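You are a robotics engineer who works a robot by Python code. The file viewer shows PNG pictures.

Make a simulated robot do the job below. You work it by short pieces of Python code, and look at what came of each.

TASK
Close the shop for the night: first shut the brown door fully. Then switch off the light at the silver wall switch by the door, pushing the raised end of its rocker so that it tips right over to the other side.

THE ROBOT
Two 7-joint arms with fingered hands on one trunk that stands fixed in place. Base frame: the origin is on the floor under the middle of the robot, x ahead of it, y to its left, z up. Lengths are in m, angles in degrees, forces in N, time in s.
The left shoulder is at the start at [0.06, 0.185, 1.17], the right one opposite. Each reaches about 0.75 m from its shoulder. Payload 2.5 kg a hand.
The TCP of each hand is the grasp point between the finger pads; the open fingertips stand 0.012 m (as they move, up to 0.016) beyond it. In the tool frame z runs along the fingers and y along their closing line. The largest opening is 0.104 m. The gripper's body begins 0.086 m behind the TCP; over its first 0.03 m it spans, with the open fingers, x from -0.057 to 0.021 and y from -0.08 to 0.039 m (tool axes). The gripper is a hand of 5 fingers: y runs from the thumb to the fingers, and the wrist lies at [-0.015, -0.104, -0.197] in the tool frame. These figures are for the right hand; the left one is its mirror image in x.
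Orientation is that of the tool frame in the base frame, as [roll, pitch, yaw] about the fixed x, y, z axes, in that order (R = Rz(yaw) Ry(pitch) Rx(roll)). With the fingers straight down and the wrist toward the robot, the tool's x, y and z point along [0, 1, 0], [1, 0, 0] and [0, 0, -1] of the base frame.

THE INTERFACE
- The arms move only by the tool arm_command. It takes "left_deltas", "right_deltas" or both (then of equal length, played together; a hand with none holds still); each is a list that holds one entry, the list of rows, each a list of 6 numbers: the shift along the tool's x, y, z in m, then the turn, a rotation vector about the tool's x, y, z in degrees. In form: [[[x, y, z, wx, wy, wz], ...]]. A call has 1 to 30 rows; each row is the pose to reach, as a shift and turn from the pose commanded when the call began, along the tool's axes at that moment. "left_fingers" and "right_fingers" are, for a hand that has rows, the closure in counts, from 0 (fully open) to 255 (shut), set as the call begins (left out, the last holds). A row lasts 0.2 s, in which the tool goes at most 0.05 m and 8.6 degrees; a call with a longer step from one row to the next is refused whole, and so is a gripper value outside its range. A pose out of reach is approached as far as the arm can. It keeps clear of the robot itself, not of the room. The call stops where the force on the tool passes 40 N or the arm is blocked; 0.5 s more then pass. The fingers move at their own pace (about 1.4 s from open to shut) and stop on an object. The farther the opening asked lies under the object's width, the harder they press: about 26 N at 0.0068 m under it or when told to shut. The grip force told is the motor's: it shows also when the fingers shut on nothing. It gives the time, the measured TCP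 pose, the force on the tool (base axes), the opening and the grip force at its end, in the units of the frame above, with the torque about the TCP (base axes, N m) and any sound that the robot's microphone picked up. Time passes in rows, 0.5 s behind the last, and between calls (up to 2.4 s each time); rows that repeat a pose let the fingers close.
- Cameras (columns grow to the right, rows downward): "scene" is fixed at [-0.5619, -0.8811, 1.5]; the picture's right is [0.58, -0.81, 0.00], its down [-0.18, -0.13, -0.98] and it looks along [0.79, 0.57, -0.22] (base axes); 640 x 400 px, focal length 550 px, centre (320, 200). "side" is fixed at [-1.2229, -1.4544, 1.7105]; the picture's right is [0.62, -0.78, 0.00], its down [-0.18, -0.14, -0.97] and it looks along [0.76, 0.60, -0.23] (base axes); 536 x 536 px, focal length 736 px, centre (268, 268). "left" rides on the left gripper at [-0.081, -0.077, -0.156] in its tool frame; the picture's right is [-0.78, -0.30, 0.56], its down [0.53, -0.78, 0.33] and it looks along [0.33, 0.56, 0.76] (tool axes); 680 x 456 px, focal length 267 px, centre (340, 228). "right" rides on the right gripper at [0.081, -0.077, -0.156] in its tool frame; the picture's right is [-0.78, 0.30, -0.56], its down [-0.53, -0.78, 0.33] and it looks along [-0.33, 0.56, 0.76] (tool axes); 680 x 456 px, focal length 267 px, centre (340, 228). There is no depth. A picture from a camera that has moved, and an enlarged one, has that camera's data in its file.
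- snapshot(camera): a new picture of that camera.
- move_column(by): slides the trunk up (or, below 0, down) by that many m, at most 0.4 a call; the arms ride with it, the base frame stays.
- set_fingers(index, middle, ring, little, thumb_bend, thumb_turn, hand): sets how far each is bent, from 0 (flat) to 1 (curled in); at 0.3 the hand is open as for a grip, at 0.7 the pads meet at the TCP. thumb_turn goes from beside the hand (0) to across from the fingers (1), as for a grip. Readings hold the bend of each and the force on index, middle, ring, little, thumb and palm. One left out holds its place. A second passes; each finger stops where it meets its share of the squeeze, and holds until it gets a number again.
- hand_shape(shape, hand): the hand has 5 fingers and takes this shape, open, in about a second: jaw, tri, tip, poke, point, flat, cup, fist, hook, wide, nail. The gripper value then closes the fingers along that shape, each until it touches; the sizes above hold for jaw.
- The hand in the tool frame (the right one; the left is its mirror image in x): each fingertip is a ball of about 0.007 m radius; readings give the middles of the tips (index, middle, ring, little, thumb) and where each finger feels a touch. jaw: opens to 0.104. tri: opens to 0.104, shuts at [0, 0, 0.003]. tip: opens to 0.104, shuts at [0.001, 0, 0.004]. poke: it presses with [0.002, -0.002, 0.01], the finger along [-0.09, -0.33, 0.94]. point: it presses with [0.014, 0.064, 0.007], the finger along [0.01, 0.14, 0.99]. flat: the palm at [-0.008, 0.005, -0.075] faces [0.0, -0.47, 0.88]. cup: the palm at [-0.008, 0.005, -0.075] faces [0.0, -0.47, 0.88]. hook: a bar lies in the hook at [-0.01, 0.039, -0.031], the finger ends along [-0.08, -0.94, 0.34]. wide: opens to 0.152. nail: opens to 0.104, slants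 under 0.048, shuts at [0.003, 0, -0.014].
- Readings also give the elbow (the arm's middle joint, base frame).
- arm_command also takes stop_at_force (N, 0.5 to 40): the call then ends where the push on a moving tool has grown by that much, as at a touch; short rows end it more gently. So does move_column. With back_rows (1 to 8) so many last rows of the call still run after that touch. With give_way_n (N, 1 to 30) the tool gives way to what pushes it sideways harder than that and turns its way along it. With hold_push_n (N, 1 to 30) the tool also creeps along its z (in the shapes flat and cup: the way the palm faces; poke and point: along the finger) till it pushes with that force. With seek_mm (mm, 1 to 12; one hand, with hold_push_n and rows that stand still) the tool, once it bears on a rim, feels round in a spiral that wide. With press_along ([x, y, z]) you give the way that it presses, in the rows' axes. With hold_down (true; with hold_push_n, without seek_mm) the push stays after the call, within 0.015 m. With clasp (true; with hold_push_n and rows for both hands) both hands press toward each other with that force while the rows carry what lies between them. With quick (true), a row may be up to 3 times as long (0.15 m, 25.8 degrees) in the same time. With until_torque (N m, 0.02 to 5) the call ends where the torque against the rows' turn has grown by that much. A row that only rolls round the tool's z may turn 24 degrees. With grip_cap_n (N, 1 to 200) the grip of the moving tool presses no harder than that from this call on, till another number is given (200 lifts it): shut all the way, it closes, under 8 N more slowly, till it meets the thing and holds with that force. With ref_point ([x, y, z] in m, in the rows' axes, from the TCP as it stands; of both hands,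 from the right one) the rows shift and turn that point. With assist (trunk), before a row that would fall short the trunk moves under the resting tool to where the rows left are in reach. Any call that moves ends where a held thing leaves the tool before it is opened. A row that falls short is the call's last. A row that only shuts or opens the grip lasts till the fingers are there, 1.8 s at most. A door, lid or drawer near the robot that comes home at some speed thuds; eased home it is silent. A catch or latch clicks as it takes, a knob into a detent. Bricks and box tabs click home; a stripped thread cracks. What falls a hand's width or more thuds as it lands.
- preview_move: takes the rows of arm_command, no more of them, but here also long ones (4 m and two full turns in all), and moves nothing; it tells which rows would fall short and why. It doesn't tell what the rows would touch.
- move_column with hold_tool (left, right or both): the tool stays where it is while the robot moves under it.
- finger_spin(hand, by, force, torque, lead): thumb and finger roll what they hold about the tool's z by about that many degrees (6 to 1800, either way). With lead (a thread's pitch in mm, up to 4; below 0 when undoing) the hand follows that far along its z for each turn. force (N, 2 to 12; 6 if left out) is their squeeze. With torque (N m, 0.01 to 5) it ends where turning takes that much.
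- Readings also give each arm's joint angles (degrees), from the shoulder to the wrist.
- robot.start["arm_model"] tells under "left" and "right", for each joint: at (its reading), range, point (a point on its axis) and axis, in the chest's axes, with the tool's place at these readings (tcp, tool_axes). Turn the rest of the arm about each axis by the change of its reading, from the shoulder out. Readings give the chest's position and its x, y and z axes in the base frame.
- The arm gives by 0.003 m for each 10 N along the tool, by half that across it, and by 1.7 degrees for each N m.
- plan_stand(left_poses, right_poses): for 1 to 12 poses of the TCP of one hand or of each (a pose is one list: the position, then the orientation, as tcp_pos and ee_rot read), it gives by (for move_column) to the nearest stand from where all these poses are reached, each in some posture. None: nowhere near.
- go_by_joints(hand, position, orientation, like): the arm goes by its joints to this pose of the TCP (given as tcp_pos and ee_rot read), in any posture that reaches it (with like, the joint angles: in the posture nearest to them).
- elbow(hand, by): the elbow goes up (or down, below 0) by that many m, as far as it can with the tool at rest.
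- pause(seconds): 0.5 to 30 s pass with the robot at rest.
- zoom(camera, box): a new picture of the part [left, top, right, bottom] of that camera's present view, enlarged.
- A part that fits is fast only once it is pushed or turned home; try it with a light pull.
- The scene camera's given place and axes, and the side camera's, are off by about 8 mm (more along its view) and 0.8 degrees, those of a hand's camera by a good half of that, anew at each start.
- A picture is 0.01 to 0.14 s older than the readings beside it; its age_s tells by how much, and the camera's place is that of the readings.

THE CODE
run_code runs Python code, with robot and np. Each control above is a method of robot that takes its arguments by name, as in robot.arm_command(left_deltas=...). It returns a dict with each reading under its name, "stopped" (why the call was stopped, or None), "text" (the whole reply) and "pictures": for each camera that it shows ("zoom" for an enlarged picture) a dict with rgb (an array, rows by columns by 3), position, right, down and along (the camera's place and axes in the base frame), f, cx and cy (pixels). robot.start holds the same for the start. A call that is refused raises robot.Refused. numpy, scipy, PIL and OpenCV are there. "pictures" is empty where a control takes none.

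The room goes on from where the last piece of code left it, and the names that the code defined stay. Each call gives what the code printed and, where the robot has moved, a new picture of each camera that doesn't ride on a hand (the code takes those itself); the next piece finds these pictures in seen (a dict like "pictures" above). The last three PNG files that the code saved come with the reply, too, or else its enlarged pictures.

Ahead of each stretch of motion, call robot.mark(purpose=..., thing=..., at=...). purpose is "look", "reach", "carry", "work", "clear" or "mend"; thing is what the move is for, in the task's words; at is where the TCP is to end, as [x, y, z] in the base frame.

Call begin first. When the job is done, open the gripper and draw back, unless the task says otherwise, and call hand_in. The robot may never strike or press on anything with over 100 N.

Request:
begin()

```text
The code runs in /workdir/runs/start0.
time_s: 0.0
left_tcp_pos: [0.2646, -0.008, 1.3871]
left_ee_rot: [-179.9, 0.0, 90.1]
left_force: [-0.2, 0.1, -0.9]
left_torque: [0.05, -0.04, -0.01]
left_finger_gap: 0.1036
left_gripper_force: 0.1
left_shape: jaw
left_bend: [0.3, 0.3, 0.3, 0.3, 0.3, 0.97]
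left_finger forces: [0.1, 0.1, 0.0, 0.1, 0.0, 0.0]
left_fingertips: [[-0.0061, 0.0575, 0.003], [0.011, 0.0586, 0.004], [0.028, 0.0606, -0.0005], [0.0423, 0.0578, -0.0191], [0.0002, -0.0591, 0.0025]]
left_joint angles: [161.3, 9.5, -80.8, 66.5, 117.8, -115.2, 66.2]
left_elbow: [0.141, 0.2102, 1.4278]
right_tcp_pos: [0.2518, -0.2893, 1.334]
right_ee_rot: [180.0, 0.0, 90.0]
right_force: [-0.2, -0.4, 0.3]
right_torque: [0.03, 0.03, 0.01]
right_finger_gap: 0.1036
right_gripper_force: 0.0
right_shape: jaw
right_bend: [0.3, 0.3, 0.3, 0.3, 0.3, 0.97]
right_finger forces: [0.0, 0.1, 0.1, 0.0, 0.0, 0.0]
right_fingertips: [[0.0059, 0.0579, 0.0027], [-0.0111, 0.0586, 0.0044], [-0.0282, 0.0583, 0.0001], [-0.0427, 0.0574, -0.0184], [0.0004, -0.0594, 0.002]]
right_joint angles: [27.5, 131.6, 28.9, 93.2, -47.5, 100.1, -158.5]
right_elbow: [-0.011, -0.3811, 1.3431]
trunk travel left (down, up): [-0.725, 0.125]
chest position: [0.0005, -0.0021, 1.171]
chest axes: [[1.0, -0.0002, -0.0014], [0.0002, 1.0, 0.0015], [0.0014, -0.0015, 1.0]]
at 0 s; pictures: scene, side
```

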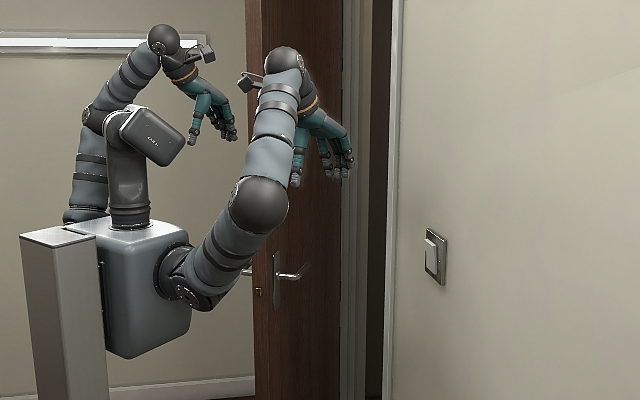

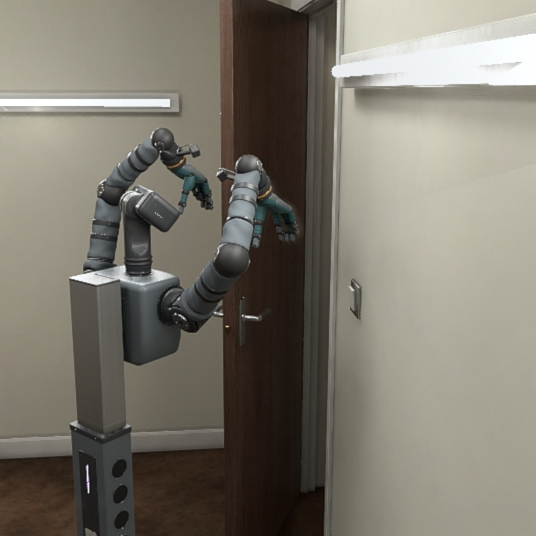

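```python
from PIL import Image
import json
def save(p,name):
    Image.fromarray(np.asarray(p['rgb']).astype(np.uint8)).save(name)
print(robot.start.keys())
print(robot.start['arm_model'])
P0={}
for c in ['scene','side','left','right']:
    r=robot.snapshot(camera=c)
    p=r['pictures'][c]; P0[c]=p
    print(c,{k:v for k,v in p.items() if k!='rgb'})
save(P0['left'],'l.png');save(P0['right'],'r.png')
```

```text
dict_keys(['stopped', 'text', 'time_s', 'left_tcp_pos', 'left_ee_rot', 'left_force', 'left_torque', 'left_finger_gap', 'left_gripper_force', 'left_shape', 'left_bend', 'left_finger forces', 'left_fingertips', 'left_joint angles', 'left_elbow', 'right_tcp_pos', 'right_ee_rot', 'right_force', 'right_torque', 'right_finger_gap', 'right_gripper_force', 'right_shape', 'right_bend', 'right_finger forces', 'right_fingertips', 'right_joint angles', 'right_elbow', 'trunk travel left (down, up)', 'chest position', 'chest axes', 'pictures', 'arm_model'])
{'left': {'at': [161.31, 9.48, -80.84, 66.47, 117.76, -115.2, 66.21], 'range': [[-66.0, 170.0], [-23.0, 147.0], [-147.0, 147.0], [2.0, 144.0], [-164.0, 164.0], [-115.0, 115.0], [-172.0, 172.0]], 'point': [[0.0584, 0.1266, -0.0002], [0.0584, 0.1868, -0.0002], [0.0839, 0.2002, 0.0755], [0.1414, 0.2121, 0.2562], [0.1508, 0.1556, 0.3176], [0.1569, 0.0123, 0.4151], [0.19, 0.0122, 0.3712]], 'axis': [[0.0, -1.0, 0.0015], [-0.9477, 0.0005, 0.3191], [-0.3147, -0.1661, -0.9345], [0.944, -0.1575, -0.2899], [-0.0349, 0.8261, -0.5624], [-0.7301, -0.4054, -0.5502], [-0.6027, 0.0024, 0.798]], 'slides': [False, False, False, False, False, False, False], 'tcp': [0.2615, -0.0033, 0.218], 'tool_axes': [[-0.0003, 1.0, -0.0032], [1.0, 0.0003, 0.001], [0.001, -0.0032, -1.0]]}, 'right': {'at': [27.48, 131.6, 28.92, 93.16, -47.5, 100.06, -158.49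], 'range': [[-66.0, 170.0], [-23.0, 147.0], [-147.0, 147.0], [2.0, 144.0], [-164.0, 164.0], [-115.0, 115.0], [-172.0, 172.0]], 'point': [[0.0584, -0.123, 0.0002], [0.0584, -0.1832, 0.0003], [0.0335, -0.2437, 0.0481], [-0.0124, -0.3784, 0.1741], [0.0331, -0.3634, 0.2431], [0.1414, -0.3005, 0.3629], [0.1746, -0.3005, 0.3191]], 'axis': [[0.0, -1.0, 0.0015], [-0.8865, -0.0007, -0.4627], [-0.3072, -0.7469, 0.5898], [-0.7315, 0.5817, 0.3556], [0.6247, 0.3629, 0.6914], [-0.2929, 0.9297, -0.2234], [0.6036, -0.0014, -0.7973]], 'slides': [False, False, False, False, False, False, False], 'tcp': [0.2463, -0.2858, 0.1659], 'tool_axes': [[-0.0007, 1.0, -0.0023], [1.0, 0.0007, 0.0022], [0.0022, -0.0023, -1.0]]}}
scene {'position': array([-0.5619, -0.8811,  1.5   ]), 'right': array([ 0.5826, -0.8128,  0.    ]), 'down': array([-0.1751, -0.1255, -0.9765]), 'along': array([ 0.7937,  0.5689, -0.2154]), 'f': 549.5, 'cx': 320.0, 'cy': 200.0, 'age_s': 0.044}
side {'position': array([-1.2229, -1.4544,  1.7105]), 'right': array([ 0.6199, -0.7847,  0.    ]), 'down': array([-0.1778, -0.1404, -0.974 ]), 'along': array([ 0.7643,  0.6038, -0.2265]), 'f': 736.3, 'cx': 268.0, 'cy': 268.0, 'age_s': 0.027}
left {'position': array([ 0.1873, -0.0888,  1.5444]), 'right': array([-0.2983, -0.7763, -0.5553]), 'down': array([-0.7774,  0.5352, -0.3305]), 'along': array([ 0.5538,  0.3331, -0.7631]), 'f': 266.8, 'cx': 340.0, 'cy': 228.0, 'age_s': 0.022}
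right {'position': array([ 0.1719, -0.2072,  1.4906]), 'right': array([ 0.298 , -0.7767,  0.5549]), 'down': array([-0.777 , -0.5351, -0.3317]), 'along': array([ 0.5546, -0.3324, -0.763 ]), 'f': 266.8, 'cx': 340.0, 'cy': 228.0, 'age_s': 0.019}
at 0 s; pictures: l.png, r.png
```

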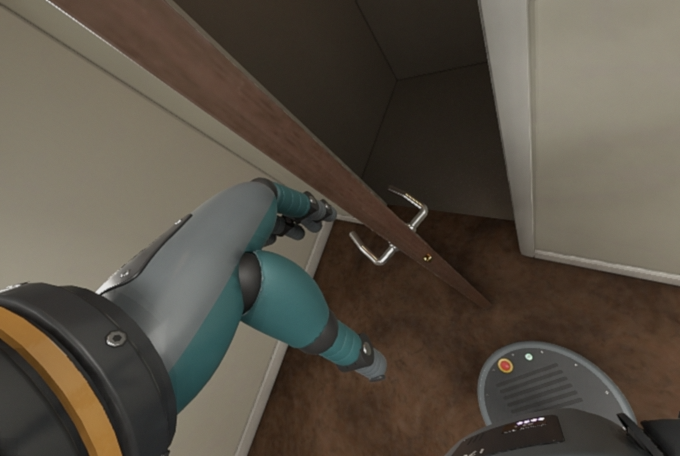

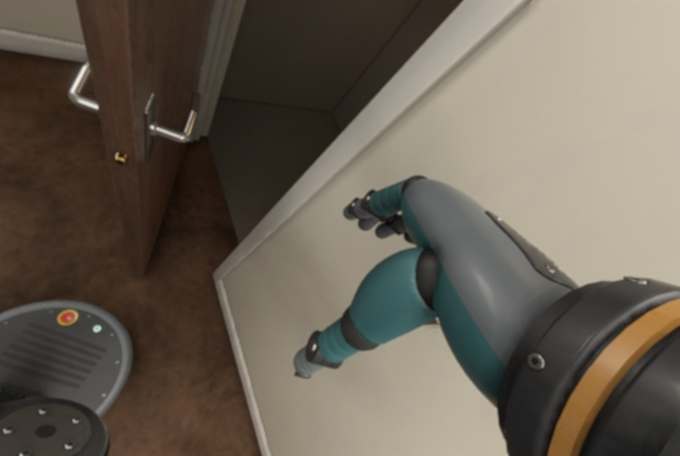

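```python
Z={}
def zoom(c,box,name):
    r=robot.zoom(camera=c,box=box); p=r['pictures']['zoom']; Z[name]=p; save(p,name+'.png'); print(name,p['rgb'].shape,{k:v for k,v in p.items() if k!='rgb'}); return p
zoom('scene',[230,230,340,330],'zs_h')
zoom('scene',[390,210,490,300],'zs_sw')
zoom('side',[315,255,405,345],'zd_sw')
```

```text
zs_h (400, 640, 3) {'position': array([-0.5619, -0.8811,  1.5   ]), 'right': array([ 0.5826, -0.8128,  0.    ]), 'down': array([-0.1751, -0.1255, -0.9765]), 'along': array([ 0.7937,  0.5689, -0.2154]), 'f': 2198.0, 'cx': 460.0, 'cy': -120.0, 'age_s': 0.044}
zs_sw (400, 640, 3) {'position': array([-0.5619, -0.8811,  1.5   ]), 'right': array([ 0.5826, -0.8128,  0.    ]), 'down': array([-0.1751, -0.1255, -0.9765]), 'along': array([ 0.7937,  0.5689, -0.2154]), 'f': 2442.2, 'cx': -213.3, 'cy': -44.4, 'age_s': 0.044}
zd_sw (536, 536, 3) {'position': array([-1.2229, -1.4544,  1.7105]), 'right': array([ 0.6199, -0.7847,  0.    ]), 'down': array([-0.1778, -0.1404, -0.974 ]), 'along': array([ 0.7643,  0.6038, -0.2265]), 'f': 4385.2, 'cx': -279.9, 'cy': 77.4, 'age_s': 0.027}
at 0 s; pictures: zs_h.png, zs_sw.png, zd_sw.png
```

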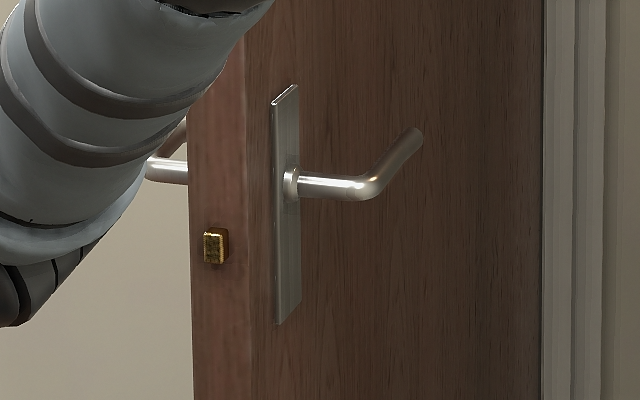

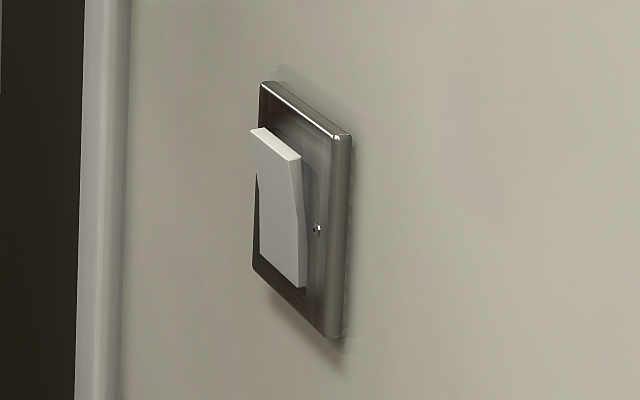

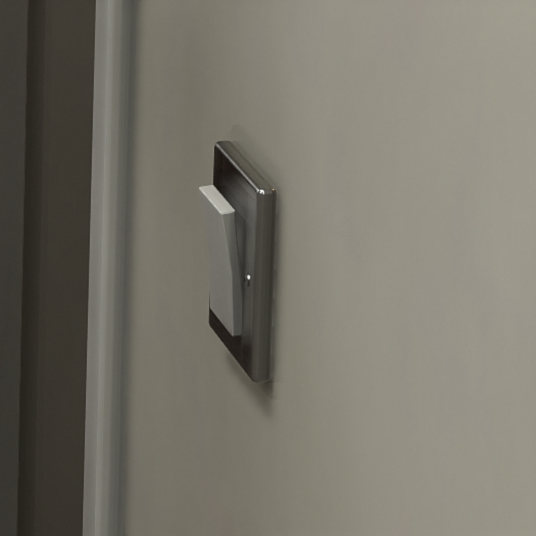

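```python
def ray(p,u,v):
    d=np.array(p['along'])+(u-p['cx'])/p['f']*np.array(p['right'])+(v-p['cy'])/p['f']*np.array(p['down'])
    return np.array(p['position']),d/np.linalg.norm(d)
def tri(*obs):
    A=np.zeros((3,3));b=np.zeros(3);rs=[]
    for p,u,v in obs:
        o,d=ray(p,u,v);M=np.eye(3)-np.outer(d,d);A+=M;b+=M@o;rs.append((o,M))
    x=np.linalg.solve(A,b)
    return x.round(4),[round(float(np.linalg.norm(M@(x-o))),4) for o,M in rs]
def onz(p,u,v,z=0):
    o,d=ray(p,u,v);return (o+d*(z-o[2])/d[2]).round(4)
def proj(p,x):
    q=np.array(x)-p['position'];z=q@p['along'];return np.array([p['cx']+p['f']*(q@p['right'])/z,p['cy']+p['f']*(q@p['down'])/z])
L,R,S,D=P0['left'],P0['right'],P0['scene'],P0['side']
print('bolt',tri((L,428,258),(R,120,157),(Z['zs_h'],214,246)))
print('door bottom',onz(L,492,308),onz(R,143,275))
print('jamb',onz(L,523,257),onz(R,216,276))
print('wall',onz(L,680,290),onz(R,261,456))
print('hinge',onz(R,200,140),onz(L,345,218))
print('handle elbow',tri((L,425,210),(R,187,138),(Z['zs_h'],368,188)))
print('handle tip',tri((L,391,188),(R,194,110),(Z['zs_h'],418,133)))
print('handle 2 elbow',tri((L,379,263),(R,73,96)))
zoom('left',[330,160,550,320],'zl_h')
zoom('right',[40,40,280,200],'zr_h')
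zoom('side',[200,0,380,536],'zd_door')
```

```text
bolt (array([ 0.3987, -0.0074,  0.9832]), [0.0033, 0.0041, 0.0032])
door bottom [ 0.3848 -0.0216  0.    ] [ 0.4112 -0.0294  0.    ]
jamb [ 0.5338 -0.2736  0.    ] [ 0.5531 -0.3006  0.    ]
wall [ 0.1803 -0.6195  0.    ] [-0.0714 -0.8963  0.    ]
hinge [1.2045 0.1899 0.    ] [1.3588 0.5169 0.    ]
handle elbow (array([ 0.4898, -0.059 ,  1.005 ]), [0.0019, 0.005, 0.0037])
handle tip (array([ 0.577 , -0.0264,  1.0063]), [0.0117, 0.0147, 0.0041])
handle 2 elbow (array([0.4302, 0.0816, 1.0212]), [0.0022, 0.0022])
zl_h (456, 680, 3) {'position': array([ 0.1873, -0.0888,  1.5444]), 'right': array([-0.2983, -0.7763, -0.5553]), 'down': array([-0.7774,  0.5352, -0.3305]), 'along': array([ 0.5538,  0.3331, -0.7631]), 'f': 760.4, 'cx': 55.0, 'cy': 193.8, 'age_s': 0.022}
zr_h (456, 680, 3) {'position': array([ 0.1719, -0.2072,  1.4906]), 'right': array([ 0.298 , -0.7767,  0.5549]), 'down': array([-0.777 , -0.5351, -0.3317]), 'along': array([ 0.5546, -0.3324, -0.763 ]), 'f': 756.0, 'cx': 850.0, 'cy': 534.0, 'age_s': 0.019}
zd_door (536, 536, 3) {'position': array([-1.2229, -1.4544,  1.7105]), 'right': array([ 0.6199, -0.7847,  0.    ]), 'down': array([-0.1778, -0.1404, -0.974 ]), 'along': array([ 0.7643,  0.6038, -0.2265]), 'f': 736.3, 'cx': 268.0, 'cy': 268.0, 'age_s': 0.027}
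at 0 s; pictures: zl_h.png, zr_h.png, zd_door.png
```

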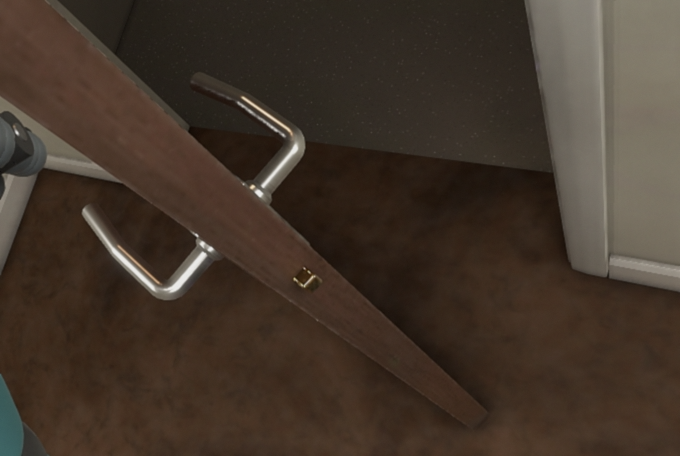

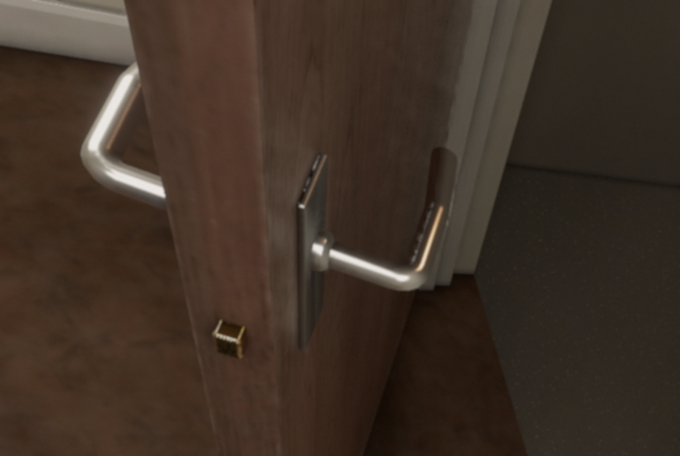

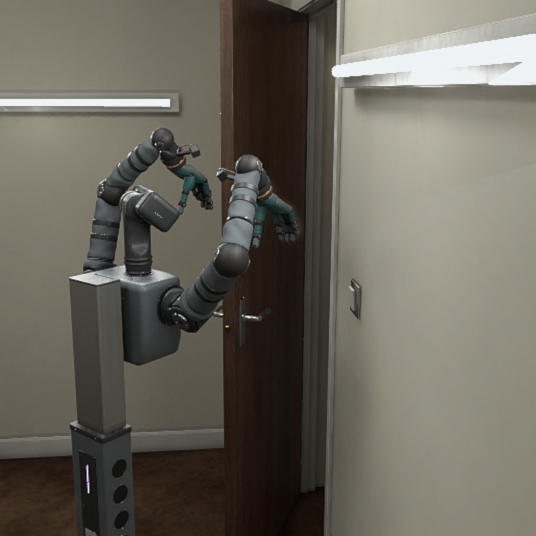

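```python
zoom('left',[470,150,680,320],'zl_j')
zoom('right',[130,90,330,330],'zr_j')
zoom('right',[90,135,150,180],'zr_b')
```

```text
zl_j (456, 680, 3) {'position': array([ 0.1873, -0.0888,  1.5444]), 'right': array([-0.2983, -0.7763, -0.5553]), 'down': array([-0.7774,  0.5352, -0.3305]), 'along': array([ 0.5538,  0.3331, -0.7631]), 'f': 715.7, 'cx': -232.0, 'cy': 209.2, 'age_s': 0.022}
zr_j (456, 680, 3) {'position': array([ 0.1719, -0.2072,  1.4906]), 'right': array([ 0.298 , -0.7767,  0.5549]), 'down': array([-0.777 , -0.5351, -0.3317]), 'along': array([ 0.5546, -0.3324, -0.763 ]), 'f': 506.9, 'cx': 549.0, 'cy': 262.2, 'age_s': 0.019}
zr_b (456, 680, 3) {'position': array([ 0.1719, -0.2072,  1.4906]), 'right': array([ 0.298 , -0.7767,  0.5549]), 'down': array([-0.777 , -0.5351, -0.3317]), 'along': array([ 0.5546, -0.3324, -0.763 ]), 'f': 2703.7, 'cx': 2569.3, 'cy': 942.4, 'age_s': 0.019}
at 0 s; pictures: zl_j.png, zr_j.png, zr_b.png
```

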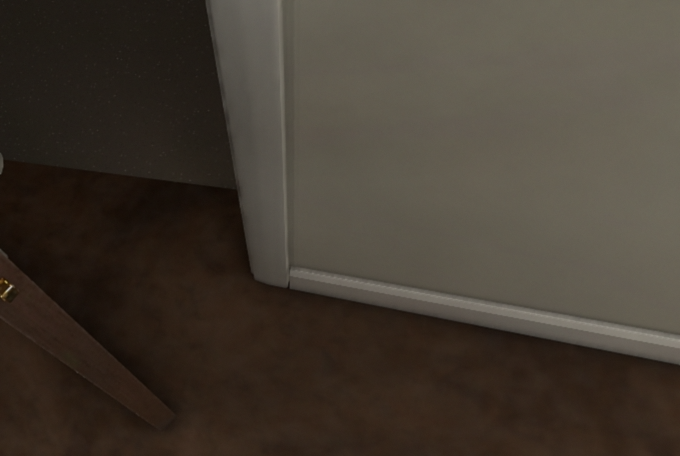

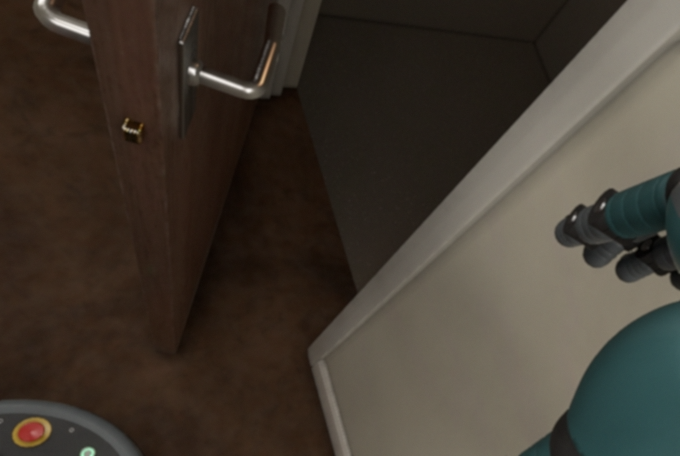

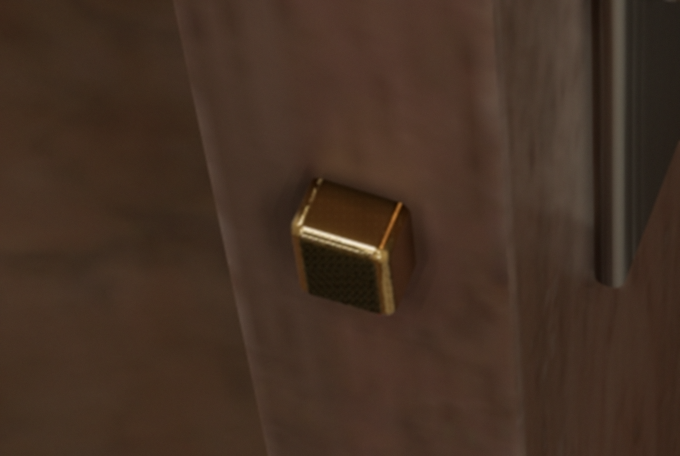

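```python
zoom('left',[400,238,456,278],'zl_b')
zoom('side',[210,0,360,150],'zd_top')
zoom('side',[200,270,300,370],'zd_h')
```

```text
zl_b (456, 680, 3) {'position': array([ 0.1873, -0.0888,  1.5444]), 'right': array([-0.2983, -0.7763, -0.5553]), 'down': array([-0.7774,  0.5352, -0.3305]), 'along': array([ 0.5538,  0.3331, -0.7631]), 'f': 3041.6, 'cx': -663.2, 'cy': -114.0, 'age_s': 0.022}
zd_top (536, 536, 3) {'position': array([-1.2229, -1.4544,  1.7105]), 'right': array([ 0.6199, -0.7847,  0.    ]), 'down': array([-0.1778, -0.1404, -0.974 ]), 'along': array([ 0.7643,  0.6038, -0.2265]), 'f': 2631.1, 'cx': 207.3, 'cy': 957.7, 'age_s': 0.027}
zd_h (536, 536, 3) {'position': array([-1.2229, -1.4544,  1.7105]), 'right': array([ 0.6199, -0.7847,  0.    ]), 'down': array([-0.1778, -0.1404, -0.974 ]), 'along': array([ 0.7643,  0.6038, -0.2265]), 'f': 3946.7, 'cx': 364.5, 'cy': -10.7, 'age_s': 0.027}
at 0 s; pictures: zl_b.png, zd_top.png, zd_h.png
```

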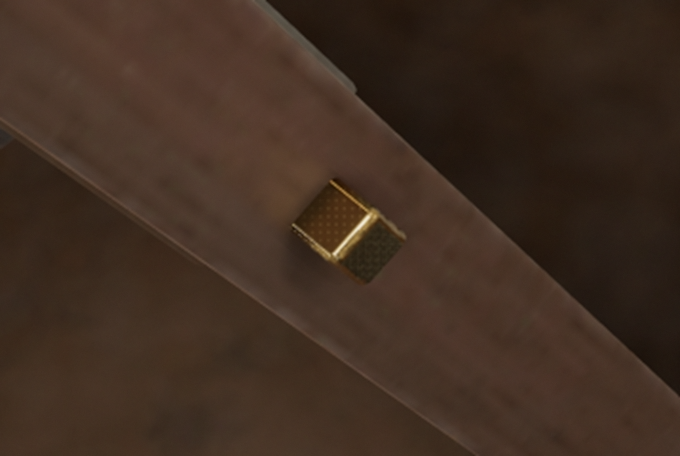

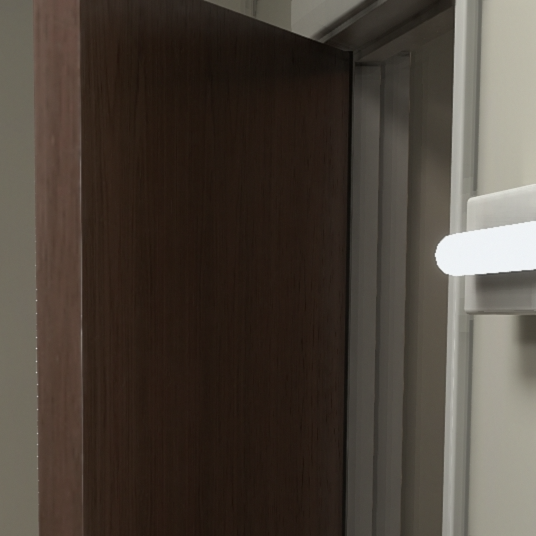

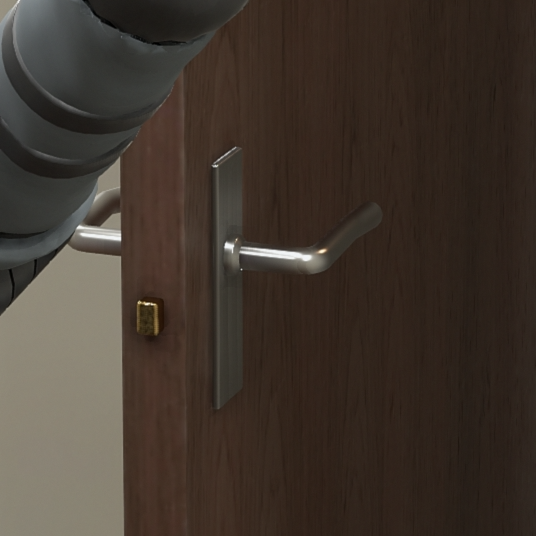

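```python
from scipy.optimize import least_squares
from scipy.spatial.transform import Rotation as Rot
camof={'zs':'scene','zd':'side','zl':'left','zr':'right'}
def corr(p,c):
    q=dict(p);Rm=Rot.from_rotvec(c[3:]).as_matrix()
    q['position']=np.array(p['position'])+c[:3]
    for k in ['right','down','along']: q[k]=Rm@np.array(p[k])
    return q
def G(n): return (P0[n],n) if n in P0 else (Z[n],camof[n[:2]])
pts={
'bolt':[('zl_b',374,250),('zr_b',342,272),('zs_h',211,248),('zd_h',146,319)],
'elb':[('zl_h',296,141),('zr_h',412,279),('zs_h',368,188),('zd_h',317,262)],
'elb2':[('zl_h',167,290),('zr_h',94,157)],
'rose':[('zl_h',258,195),('zr_h',326,256),('zs_h',296,186),('zd_h',238,258)],
'platetop':[('zr_h',303,207),('zs_h',276,105),('zd_h',217,166)],
'platetop2':[('zr_h',325,156),('zs_h',298,86),('zd_h',241,149)],
'platebot':[('zr_h',305,347),('zs_h',280,323),('zd_h',219,408),('zl_b',355,92)],
'dbo':[('zl_j',177,417),('zr_j',177,352)],
'cas1':[('zl_j',254,277),('zr_j',308,352)],
'sw1':[('zs_sw',250,130),('zd_sw',198,188)],
'sw2':[('zs_sw',289,161),('zd_sw',221,214)],
'sw3':[('zs_sw',296,288),('zd_sw',232,336)],
'screw':[('zs_sw',317,230),('zd_sw',248,279)],
}
names=list(pts)
X0=np.array([tri(*[(G(n)[0],u,v) for n,u,v in pts[k]])[0] for k in names])
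for k,x in zip(names,X0):print(k,x,tri(*[(G(n)[0],u,v) for n,u,v in pts[k]])[1])
cams=['scene','side','left','right']
def res(x):
    C={c:x[6*i:6*i+6] for i,c in enumerate(cams)};X=x[24:].reshape(-1,3);r=[]
    for c in cams:
        s=1 if c in('scene','side') else .55
        r+=list(C[c][:3]/(.006*s))+list(C[c][3:]/np.radians(.6*s))
    for k,xx in zip(names,X):
        for n,u,v in pts[k]:
            p,c=G(n);r+=list((proj(corr(p,C[c]),xx)-[u,v])/max(1.5,p['f']/P0[c]['f']*0.5))
    r.append(X[names.index('cas1')][2]/.003);r.append((X[names.index('dbo')][2]-.01)/.005)
    r.append((X[names.index('elb')][2]-X[names.index('elb2')][2])/.002)
    r.append((X[names.index('sw1')][2]-X[names.index('sw2')][2])/.001)
    r+=list((X[names.index('platetop')]-X[names.index('platebot')])[:2]/.001)
    return np.array(r)
sol=least_squares(res,np.r_[np.zeros(24),X0.ravel()])
C={c:sol.x[6*i:6*i+6] for i,c in enumerate(cams)};X=sol.x[24:].reshape(-1,3)
print(sol.cost)
for c in cams:print(c,C[c][:3].round(4),np.degrees(C[c][3:]).round(2))
for k,x in zip(names,X):print(k,x.round(4))
def cp(n): p,c=G(n);return corr(p,C[c])
print('skirt',[onz(cp('zl_j'),*q) for q in [(289,288),(500,330),(680,365)]],[onz(cp('zr_j'),*q) for q in [(313,375),(334,456)]],onz(cp('right'),261,456))
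print('thresh',[onz(cp('zl_j'),*q) for q in [(10,161),(236,189)]],[onz(cp('zr_j'),*q) for q in [(298,90),(356,291)]])
print('door foot',[onz(cp('zr_j'),*q,z=.01) for q in [(177,352),(215,235),(240,155)]],onz(cp('zr_h'),418,290,.01))
print('hinge jamb',[onz(cp('zr_h'),*q) for q in [(434,290),(451,285),(475,274)]], onz(cp('side'),301,492),onz(cp('side'),325,487))
print('far wall',[onz(cp('side'),*q) for q in [(0,457),(222,447)]],[onz(cp('right'),*q) for q in [(0,49),(85,62)]],[onz(cp('left'),*q) for q in [(335,221),(243,456),(360,222)]])
```

```text
bolt [ 0.3851 -0.0185  1.0027] [0.0027, 0.0018, 0.0145, 0.0143]
elb [ 0.4829 -0.0634  1.021 ] [0.0038, 0.0001, 0.0137, 0.0155]
elb2 [0.4276 0.0771 1.0302] [0.0015, 0.0015]
rose [ 0.4624 -0.0207  1.0198] [0.0056, 0.0017, 0.0141, 0.0159]
platetop [ 0.4423 -0.0241  1.0812] [0.0016, 0.0154, 0.015]
platetop2 [ 0.4785 -0.0115  1.0815] [0.0018, 0.0151, 0.0149]
platebot [ 0.4429 -0.0225  0.934 ] [0.0026, 0.0147, 0.0148, 0.0041]
dbo [ 0.3999 -0.0337  0.0227] [0.0092, 0.0092]
cas1 [ 0.5844 -0.294  -0.1339] [0.0006, 0.0006]
sw1 [ 0.3682 -0.4608  1.2152] [0.012, 0.012]
sw2 [ 0.3302 -0.496   1.2172] [0.012, 0.012]
sw3 [ 0.3178 -0.5088  1.1688] [0.012, 0.012]
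screw [ 0.3243 -0.5129  1.1927] [0.0121, 0.0121]
17.50644760846067
scene [ 0.0012 -0.0003  0.0011] [ 0.01 -0.32  0.01]
side [ 0.0001  0.0005 -0.0014] [-0.44  0.27  0.21]
left [-0.0012  0.0011  0.002 ] [-0.08 -0.14 -0.28]
right [ 0.0008 -0.0012 -0.0017] [0.11 0.21 0.17]
bolt [ 0.3881 -0.0153  0.9934]
elb [ 0.4854 -0.0611  1.0136]
elb2 [0.4343 0.0845 1.0154]
rose [ 0.4661 -0.0177  1.0105]
platetop [ 0.4461 -0.0188  1.0715]
platetop2 [ 0.4828 -0.0056  1.0717]
platebot [ 0.4463 -0.0191  0.9244]
dbo [ 0.3995 -0.0334  0.01  ]
cas1 [ 5.523e-01 -2.811e-01 -2.000e-04]
sw1 [ 0.3625 -0.4619  1.2114]
sw2 [ 0.3309 -0.4938  1.2114]
sw3 [ 0.3389 -0.4962  1.1553]
screw [ 0.3346 -0.5059  1.1836]
skirt [array([ 0.5115, -0.314 ,  0.    ]), array([ 0.3189, -0.5039,  0.    ]), array([ 0.1917, -0.6311,  0.    ])] [array([ 0.4975, -0.3267,  0.    ]), array([ 0.3413, -0.4796,  0.    ])] [-0.0738 -0.8945 -0.    ]
thresh [array([ 1.0327, -0.0364,  0.    ]), array([ 0.7162, -0.3553,  0.    ])] [array([1.2436, 0.1733, 0.    ]), array([ 0.7617, -0.3043, -0.    ])]
door foot [array([ 0.4052, -0.0332,  0.01  ]), array([0.6983, 0.0727, 0.01  ]), array([0.9356, 0.1607, 0.01  ])] [1.1294 0.2282 0.01  ]
hinge jamb [array([1.1575, 0.2111, 0.    ]), array([1.1913, 0.1957, 0.    ]), array([1.2495, 0.1783, 0.    ])] [1.1413 0.2364 0.    ] [1.2418 0.1781 0.    ]
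far wall [array([0.4942, 1.5439, 0.    ]), array([1.2356, 0.7857, 0.    ])] [array([0.9939, 1.0091, 0.    ]), array([1.1946, 0.8136, 0.    ])] [array([1.3999, 0.5984, 0.    ]), array([0.1958, 1.8728, 0.    ]), array([1.2583, 0.4153, 0.    ])]
at 0 s; pictures: none, as the robot has not moved
```

```python
AM=robot.start['arm_model']
def Rof(rpy): return Rot.from_euler('xyz',rpy,degrees=True).as_matrix()
def rpy(Rm): return Rot.from_matrix(Rm).as_euler('xyz',degrees=True)
CH=np.array(robot.start['chest position']);CA=np.array(robot.start['chest axes']).T
def fk(side,q,ch=None):
    m=AM[side];Rm=np.eye(3);t=np.zeros(3);P=[]
    for i in range(7):
        p=np.array(m['point'][i]);a=np.array(m['axis'][i]);a=a/np.linalg.norm(a)
        P.append(Rm@p+t)
        Ri=Rot.from_rotvec(a*np.radians(q[i]-m['at'][i])).as_matrix()
        t=Rm@(p-Ri@p)+t;Rm=Rm@Ri
    ch=CH if ch is None else ch
    return ch+CA@(Rm@np.array(m['tcp'])+t),CA@Rm@np.array(m['tool_axes']).T,np.array([ch+CA@p for p in P])
def ik(side,p,Rt,q0,w=0.002):
    rg=np.array(AM[side]['range']);q0=np.clip(q0,rg[:,0]+.01,rg[:,1]-.01)
    def f(q):
        a,b,_=fk(side,q);return np.r_[(a-p)*100,Rot.from_matrix(b.T@Rt).as_rotvec()*30,w*(q-q0)]
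    s=least_squares(f,q0,bounds=(rg[:,0],rg[:,1]));return s.x,np.linalg.norm(f(s.x)[:6])
def Rz(a): return Rot.from_euler('z',a,degrees=True).as_matrix()
def handR(yaw,up,roll=0):
    # start orientation (fingers down), pitched up by 'up', rolled about the heading, then yawed
    return Rz(yaw)@Rot.from_euler('x',roll,degrees=True).as_matrix()@Rot.from_euler('y',-up,degrees=True).as_matrix()@Rof([180,0,90])
def rows(p0,R0,poses):
    return [[[*map(float,R0.T@(p-p0)),*map(float,np.degrees(Rot.from_matrix(R0.T@Rm).as_rotvec()))] for p,Rm in poses]]
H=np.array([1.125,0.268,0]);A0=19.8
def doorpt(a,r,off,z):
    u=np.array([np.cos(np.radians(a)),np.sin(np.radians(a)),0]);n=np.array([u[1],-u[0],0])
    return H-r*u-off*n+[0,0,z]
def doordist(x,a=A0):
    u=np.array([np.cos(np.radians(a)),np.sin(np.radians(a)),0]);n=np.array([u[1],-u[0],0])
    r=(H-x)@u;o=-(x-H)@n
    return np.hypot(np.maximum(r-0.785,0),np.maximum(np.maximum(o,-o-0.04),0))
print(doorpt(A0,.78,0,0),doorpt(45,.78,0,0))
cmd={'left':(np.array(robot.start['left_tcp_pos']),Rof(robot.start['left_ee_rot'])),'right':(np.array(robot.start['right_tcp_pos']),Rof(robot.start['right_ee_rot']))}
def bez(ps,t):
    ps=[np.array(p,float) for p in ps]
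    while len(ps)>1: ps=[a*(1-t)+b*t for a,b in zip(ps[:-1],ps[1:])]
    return ps[0]
def ease(t): return 0.5*t+0.5*(3*t*t-2*t**3)
ZP=1.23;UP=52
pL0,RL0=cmd['left']
pre=doorpt(A0,.70,.045,ZP);Rpre=handR(A0-90+12,UP)
N=14
rv=Rot.from_matrix(RL0.T@Rpre).as_rotvec()
path=[(bez([pL0,[.28,.11,1.36],[.41,.15,1.25],pre],ease(t)),RL0@Rot.from_rotvec(rv*ease(t)).as_matrix()) for t in np.arange(1,N+1)/N]
box=np.array([[x,y,z] for x in(-.028,.058) for y in(-.052,.041) for z in(-.129,-.012)]+[[-.081,-.077,-.156]])
q=np.array(AM['left']['at'])
for p,Rm in path+[(doorpt(a,.70,-.005,ZP),handR(a-90+12,UP)) for a in (25,30,35,40,45,46)]:
    q,e=ik('left',p,Rm,q);P=fk('left',q)[2]
    print(p.round(3),q.round(0),round(e,2),'elbow',P[3].round(2),'wrist',P[5].round(2),'door',doordist(p+box@Rm.T).min().round(3))
print(robot.preview_move(left_deltas=rows(pL0,RL0,path+[(doorpt(a,.70,-.005,ZP),handR(a-90+12,UP)) for a in (20,25,30,35,40,45,46)]))['text'])
```

```text
[0.391113   0.00378442 0.        ] [ 0.57345671 -0.28354329  0.        ]
[0.267 0.007 1.383] [ 160.   15.  -80.   73.  117. -112.   67.] 0.0 elbow [0.15 0.23 1.42] wrist [0.16 0.03 1.58] door 0.083
[0.272 0.025 1.377] [ 159.   21.  -79.   82.  116. -109.   66.] 0.0 elbow [0.15 0.27 1.41] wrist [0.15 0.06 1.56] door 0.077
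[0.281 0.044 1.368] [ 156.   29.  -77.   90.  114. -104.   65.] 0.0 elbow [0.15 0.3  1.4 ] wrist [0.16 0.09 1.55] door 0.072
[0.293 0.063 1.355] [153.  37. -75.  99. 112. -99.  62.] 0.0 elbow [0.16 0.33 1.37] wrist [0.16 0.13 1.52] door 0.069
[0.309 0.081 1.34 ] [149.  46. -74. 107. 110. -92.  58.] 0.0 elbow [0.16 0.37 1.35] wrist [0.17 0.16 1.5 ] door 0.067
[0.328 0.095 1.324] [143.  55. -73. 113. 107. -84.  52.] 0.0 elbow [0.16 0.39 1.31] wrist [0.19 0.19 1.47] door 0.068
[0.348 0.106 1.306] [137.  62. -73. 118. 105. -74.  45.] 0.0 elbow [0.15 0.42 1.28] wrist [0.21 0.22 1.43] door 0.071
[0.369 0.111 1.288] [130.  69. -75. 121. 103. -63.  37.] 0.0 elbow [0.14 0.43 1.25] wrist [0.23 0.24 1.4 ] door 0.071
[0.39  0.112 1.272] [124.  73. -76. 123. 103. -52.  28.] 0.0 elbow [0.14 0.44 1.23] wrist [0.25 0.26 1.37] door 0.067
[0.409 0.109 1.258] [117.  75. -78. 122. 105. -41.  17.] 0.0 elbow [0.13 0.44 1.21] wrist [0.28 0.27 1.34] door 0.061
[0.424 0.102 1.247] [111.  75. -79. 121. 110. -33.   6.] 0.0 elbow [0.14 0.44 1.21] wrist [0.3  0.27 1.32] door 0.052
[0.436 0.093 1.238] [104.  74. -77. 119. 117. -27.  -7.] 0.0 elbow [0.15 0.44 1.2 ] wrist [0.32 0.27 1.3 ] door 0.042
[0.445 0.082 1.233] [ 98.  72. -74. 117. 124. -24. -19.] 0.0 elbow [0.16 0.43 1.19] wrist [0.34 0.27 1.28] door 0.032
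[0.451 0.073 1.23 ] [ 92.  69. -70. 115. 129. -23. -27.] 0.0 elbow [0.17 0.43 1.18] wrist [0.35 0.27 1.27] door 0.024
[ 0.493 -0.032  1.23 ] [ 82.  43. -58. 111.  65. -31.  26.] 0.0 elbow [0.27 0.36 1.15] wrist [0.37 0.15 1.27] door 0.0
[ 0.521 -0.086  1.23 ] [ 81.  28. -58. 104.  45. -39.  37.] 0.0 elbow [0.3  0.3  1.14] wrist [0.39 0.09 1.27] door 0.0
[ 0.554 -0.138  1.23 ] [ 83.  14. -59.  92.  33. -43.  42.] 0.0 elbow [0.32 0.23 1.15] wrist [0.4  0.02 1.27] door 0.003
[ 0.592 -0.186  1.23 ] [ 85.   0. -60.  74.  24. -41.  45.] 0.0 elbow [0.33 0.17 1.16] wrist [ 0.43 -0.04  1.27] door 0.062
[ 0.634 -0.231  1.23 ] [ 91. -15. -61.  46.  18. -33.  47.] 0.0 elbow [0.31 0.1  1.18] wrist [ 0.46 -0.1   1.27] door 0.121
[ 0.642 -0.239  1.23 ] [ 93. -20. -61.  37.  18. -30.  46.] 0.0 elbow [0.31 0.08 1.19] wrist [ 0.46 -0.11  1.27] door 0.133
every row is in reach
left fingertips at the last pose, as now bent (base frame): [[0.67, -0.263, 1.275], [0.681, -0.249, 1.275], [0.688, -0.234, 1.278], [0.681, -0.212, 1.288], [0.612, -0.219, 1.183]]
at 0 s; pictures: scene, side
```

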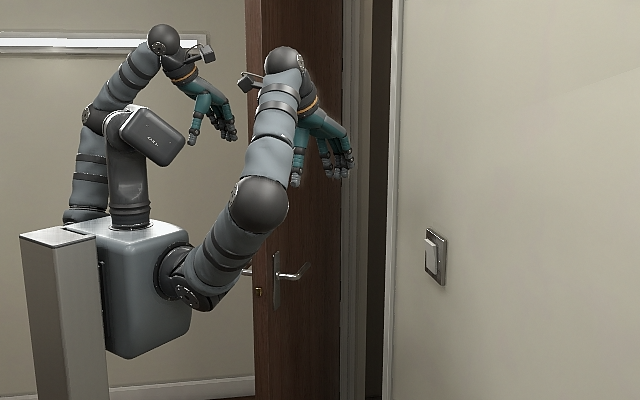

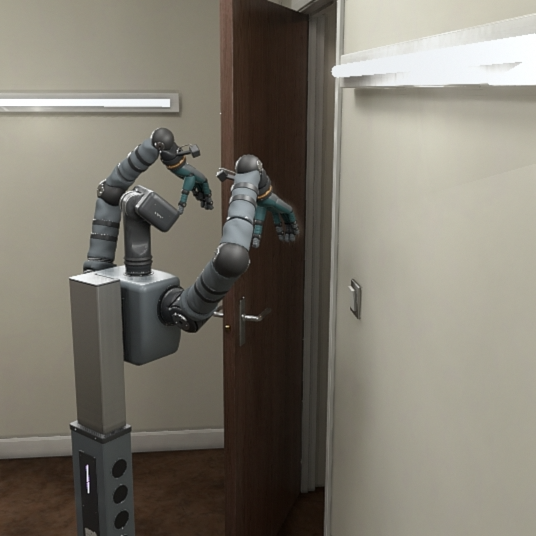

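```python
def show(r,side):
    print('stopped',r['stopped'])
    for l in r['text'].split('\n'):
        other='right' if side=='left' else 'left'
        if not l.startswith(other): print(l)
def go(side,poses,**kw):
    p0,R0=cmd[side]
    r=robot.arm_command(**{side+'_deltas':rows(p0,R0,poses)},**kw)
    if r['stopped'] is None: cmd[side]=poses[-1]
    else: cmd[side]=(np.array(r[side+'_tcp_pos']),Rof(r[side+'_ee_rot']))
    show(r,side);return r
robot.mark(purpose='reach',thing='brown door',at=[float(v) for v in pre])
r=robot.hand_shape(shape='fist',hand='left');show(r,'left')
r=go('left',path)
r=robot.snapshot(camera='left');P1=r['pictures']['left'];save(P1,'l.png')
```

```text
stopped None
time_s: 1.6
left_tcp_pos: [0.2647, -0.0078, 1.387]
left_ee_rot: [-179.9, -0.1, 90.1]
left_force: [-0.5, 0.6, -0.3]
left_torque: [0.02, 0.01, 0.01]
left_finger_gap: 0.0002
left_gripper_force: 0.0
left_shape: fist
left_bend: [0.97, 0.98, 0.97, 0.97, 0.88, 0.65]
left_finger forces: [0.1, 0.0, 0.0, 0.0, 0.0, 0.0]
left_fingertips: [[-0.0059, -0.0058, -0.0539], [0.0092, -0.0069, -0.055], [0.0249, -0.0103, -0.0579], [0.037, -0.0111, -0.0618], [-0.0222, 0.0203, -0.0185]]
left_joint angles: [161.3, 9.5, -80.9, 66.4, 117.7, -115.2, 66.1]
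left_elbow: [0.1461, 0.2091, 1.4261]
trunk travel left (down, up): [-0.725, 0.125]
chest position: [0.0004, -0.0021, 1.171]
chest axes: [[1.0, 0.0, -0.0013], [0.0, 1.0, 0.0015], [0.0013, -0.0015, 1.0]]
stopped None
time_s: 5.3
left_tcp_pos: [0.4498, 0.0746, 1.2299]
left_ee_rot: [128.0, 0.0, 31.8]
left_force: [0.2, -0.8, -0.4]
left_torque: [0.03, 0.0, -0.01]
left_finger_gap: 0.0002
left_gripper_force: 0.2
left_shape: fist
left_bend: [1.0, 1.0, 1.0, 1.0, 0.86, 0.84]
left_finger forces: [0.0, 0.0, 0.1, 0.0, 0.0, 0.1]
left_fingertips: [[-0.0061, -0.005, -0.0585], [0.0099, -0.0063, -0.0562], [0.0258, -0.0103, -0.0617], [0.0371, -0.0091, -0.0675], [-0.02, 0.0177, -0.0206]]
left_joint angles: [94.7, 70.3, -72.4, 115.4, 131.1, -22.8, -28.0]
left_elbow: [0.1662, 0.4316, 1.1824]
left joints allow a turn about the tool's z of: [170.0, 0.0]
trunk travel left (down, up): [-0.725, 0.125]
chest position: [0.0023, -0.0001, 1.1677]
chest axes: [[1.0, 0.0, -0.002], [0.0, 1.0, 0.0002], [0.002, -0.0002, 1.0]]
at 5 s; pictures: scene, side, l.png
```

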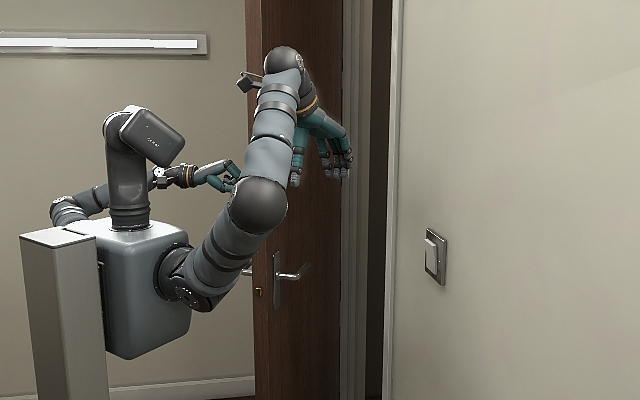

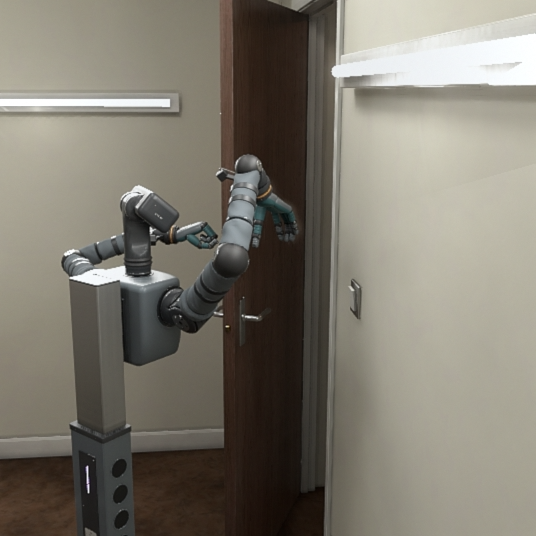

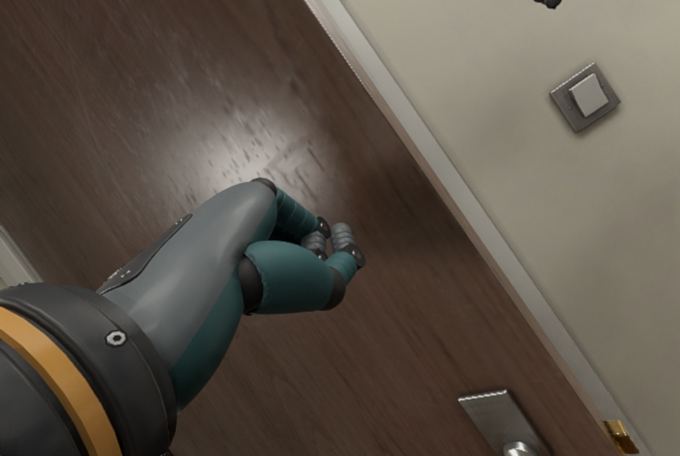

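```python
zoom('left',[530,50,640,145],'zm_sw')
zoom('side',[160,205,250,275],'zd_fist')
zoom('left',[440,370,660,456],'zm_h')
```

```text
zm_sw (456, 680, 3) {'position': array([0.2908, 0.1767, 1.2662]), 'right': array([-0.5265, -0.6276, -0.5736]), 'down': array([ 0.3409,  0.4623, -0.8186]), 'along': array([ 0.7789, -0.6266, -0.0295]), 'f': 1280.7, 'cx': -836.0, 'cy': 854.4, 'age_s': 0.013}
zd_fist (536, 536, 3) {'position': array([-1.2229, -1.4544,  1.7105]), 'right': array([ 0.6199, -0.7847,  0.    ]), 'down': array([-0.1778, -0.1404, -0.974 ]), 'along': array([ 0.7643,  0.6038, -0.2265]), 'f': 4385.2, 'cx': 643.2, 'cy': 434.8, 'age_s': 0.018}
zm_h (456, 680, 3) {'position': array([0.2908, 0.1767, 1.2662]), 'right': array([-0.5265, -0.6276, -0.5736]), 'down': array([ 0.3409,  0.4623, -0.8186]), 'along': array([ 0.7789, -0.6266, -0.0295]), 'f': 824.7, 'cx': -309.1, 'cy': -248.7, 'age_s': 0.013}
at 5 s; pictures: zm_sw.png, zd_fist.png, zm_h.png
```

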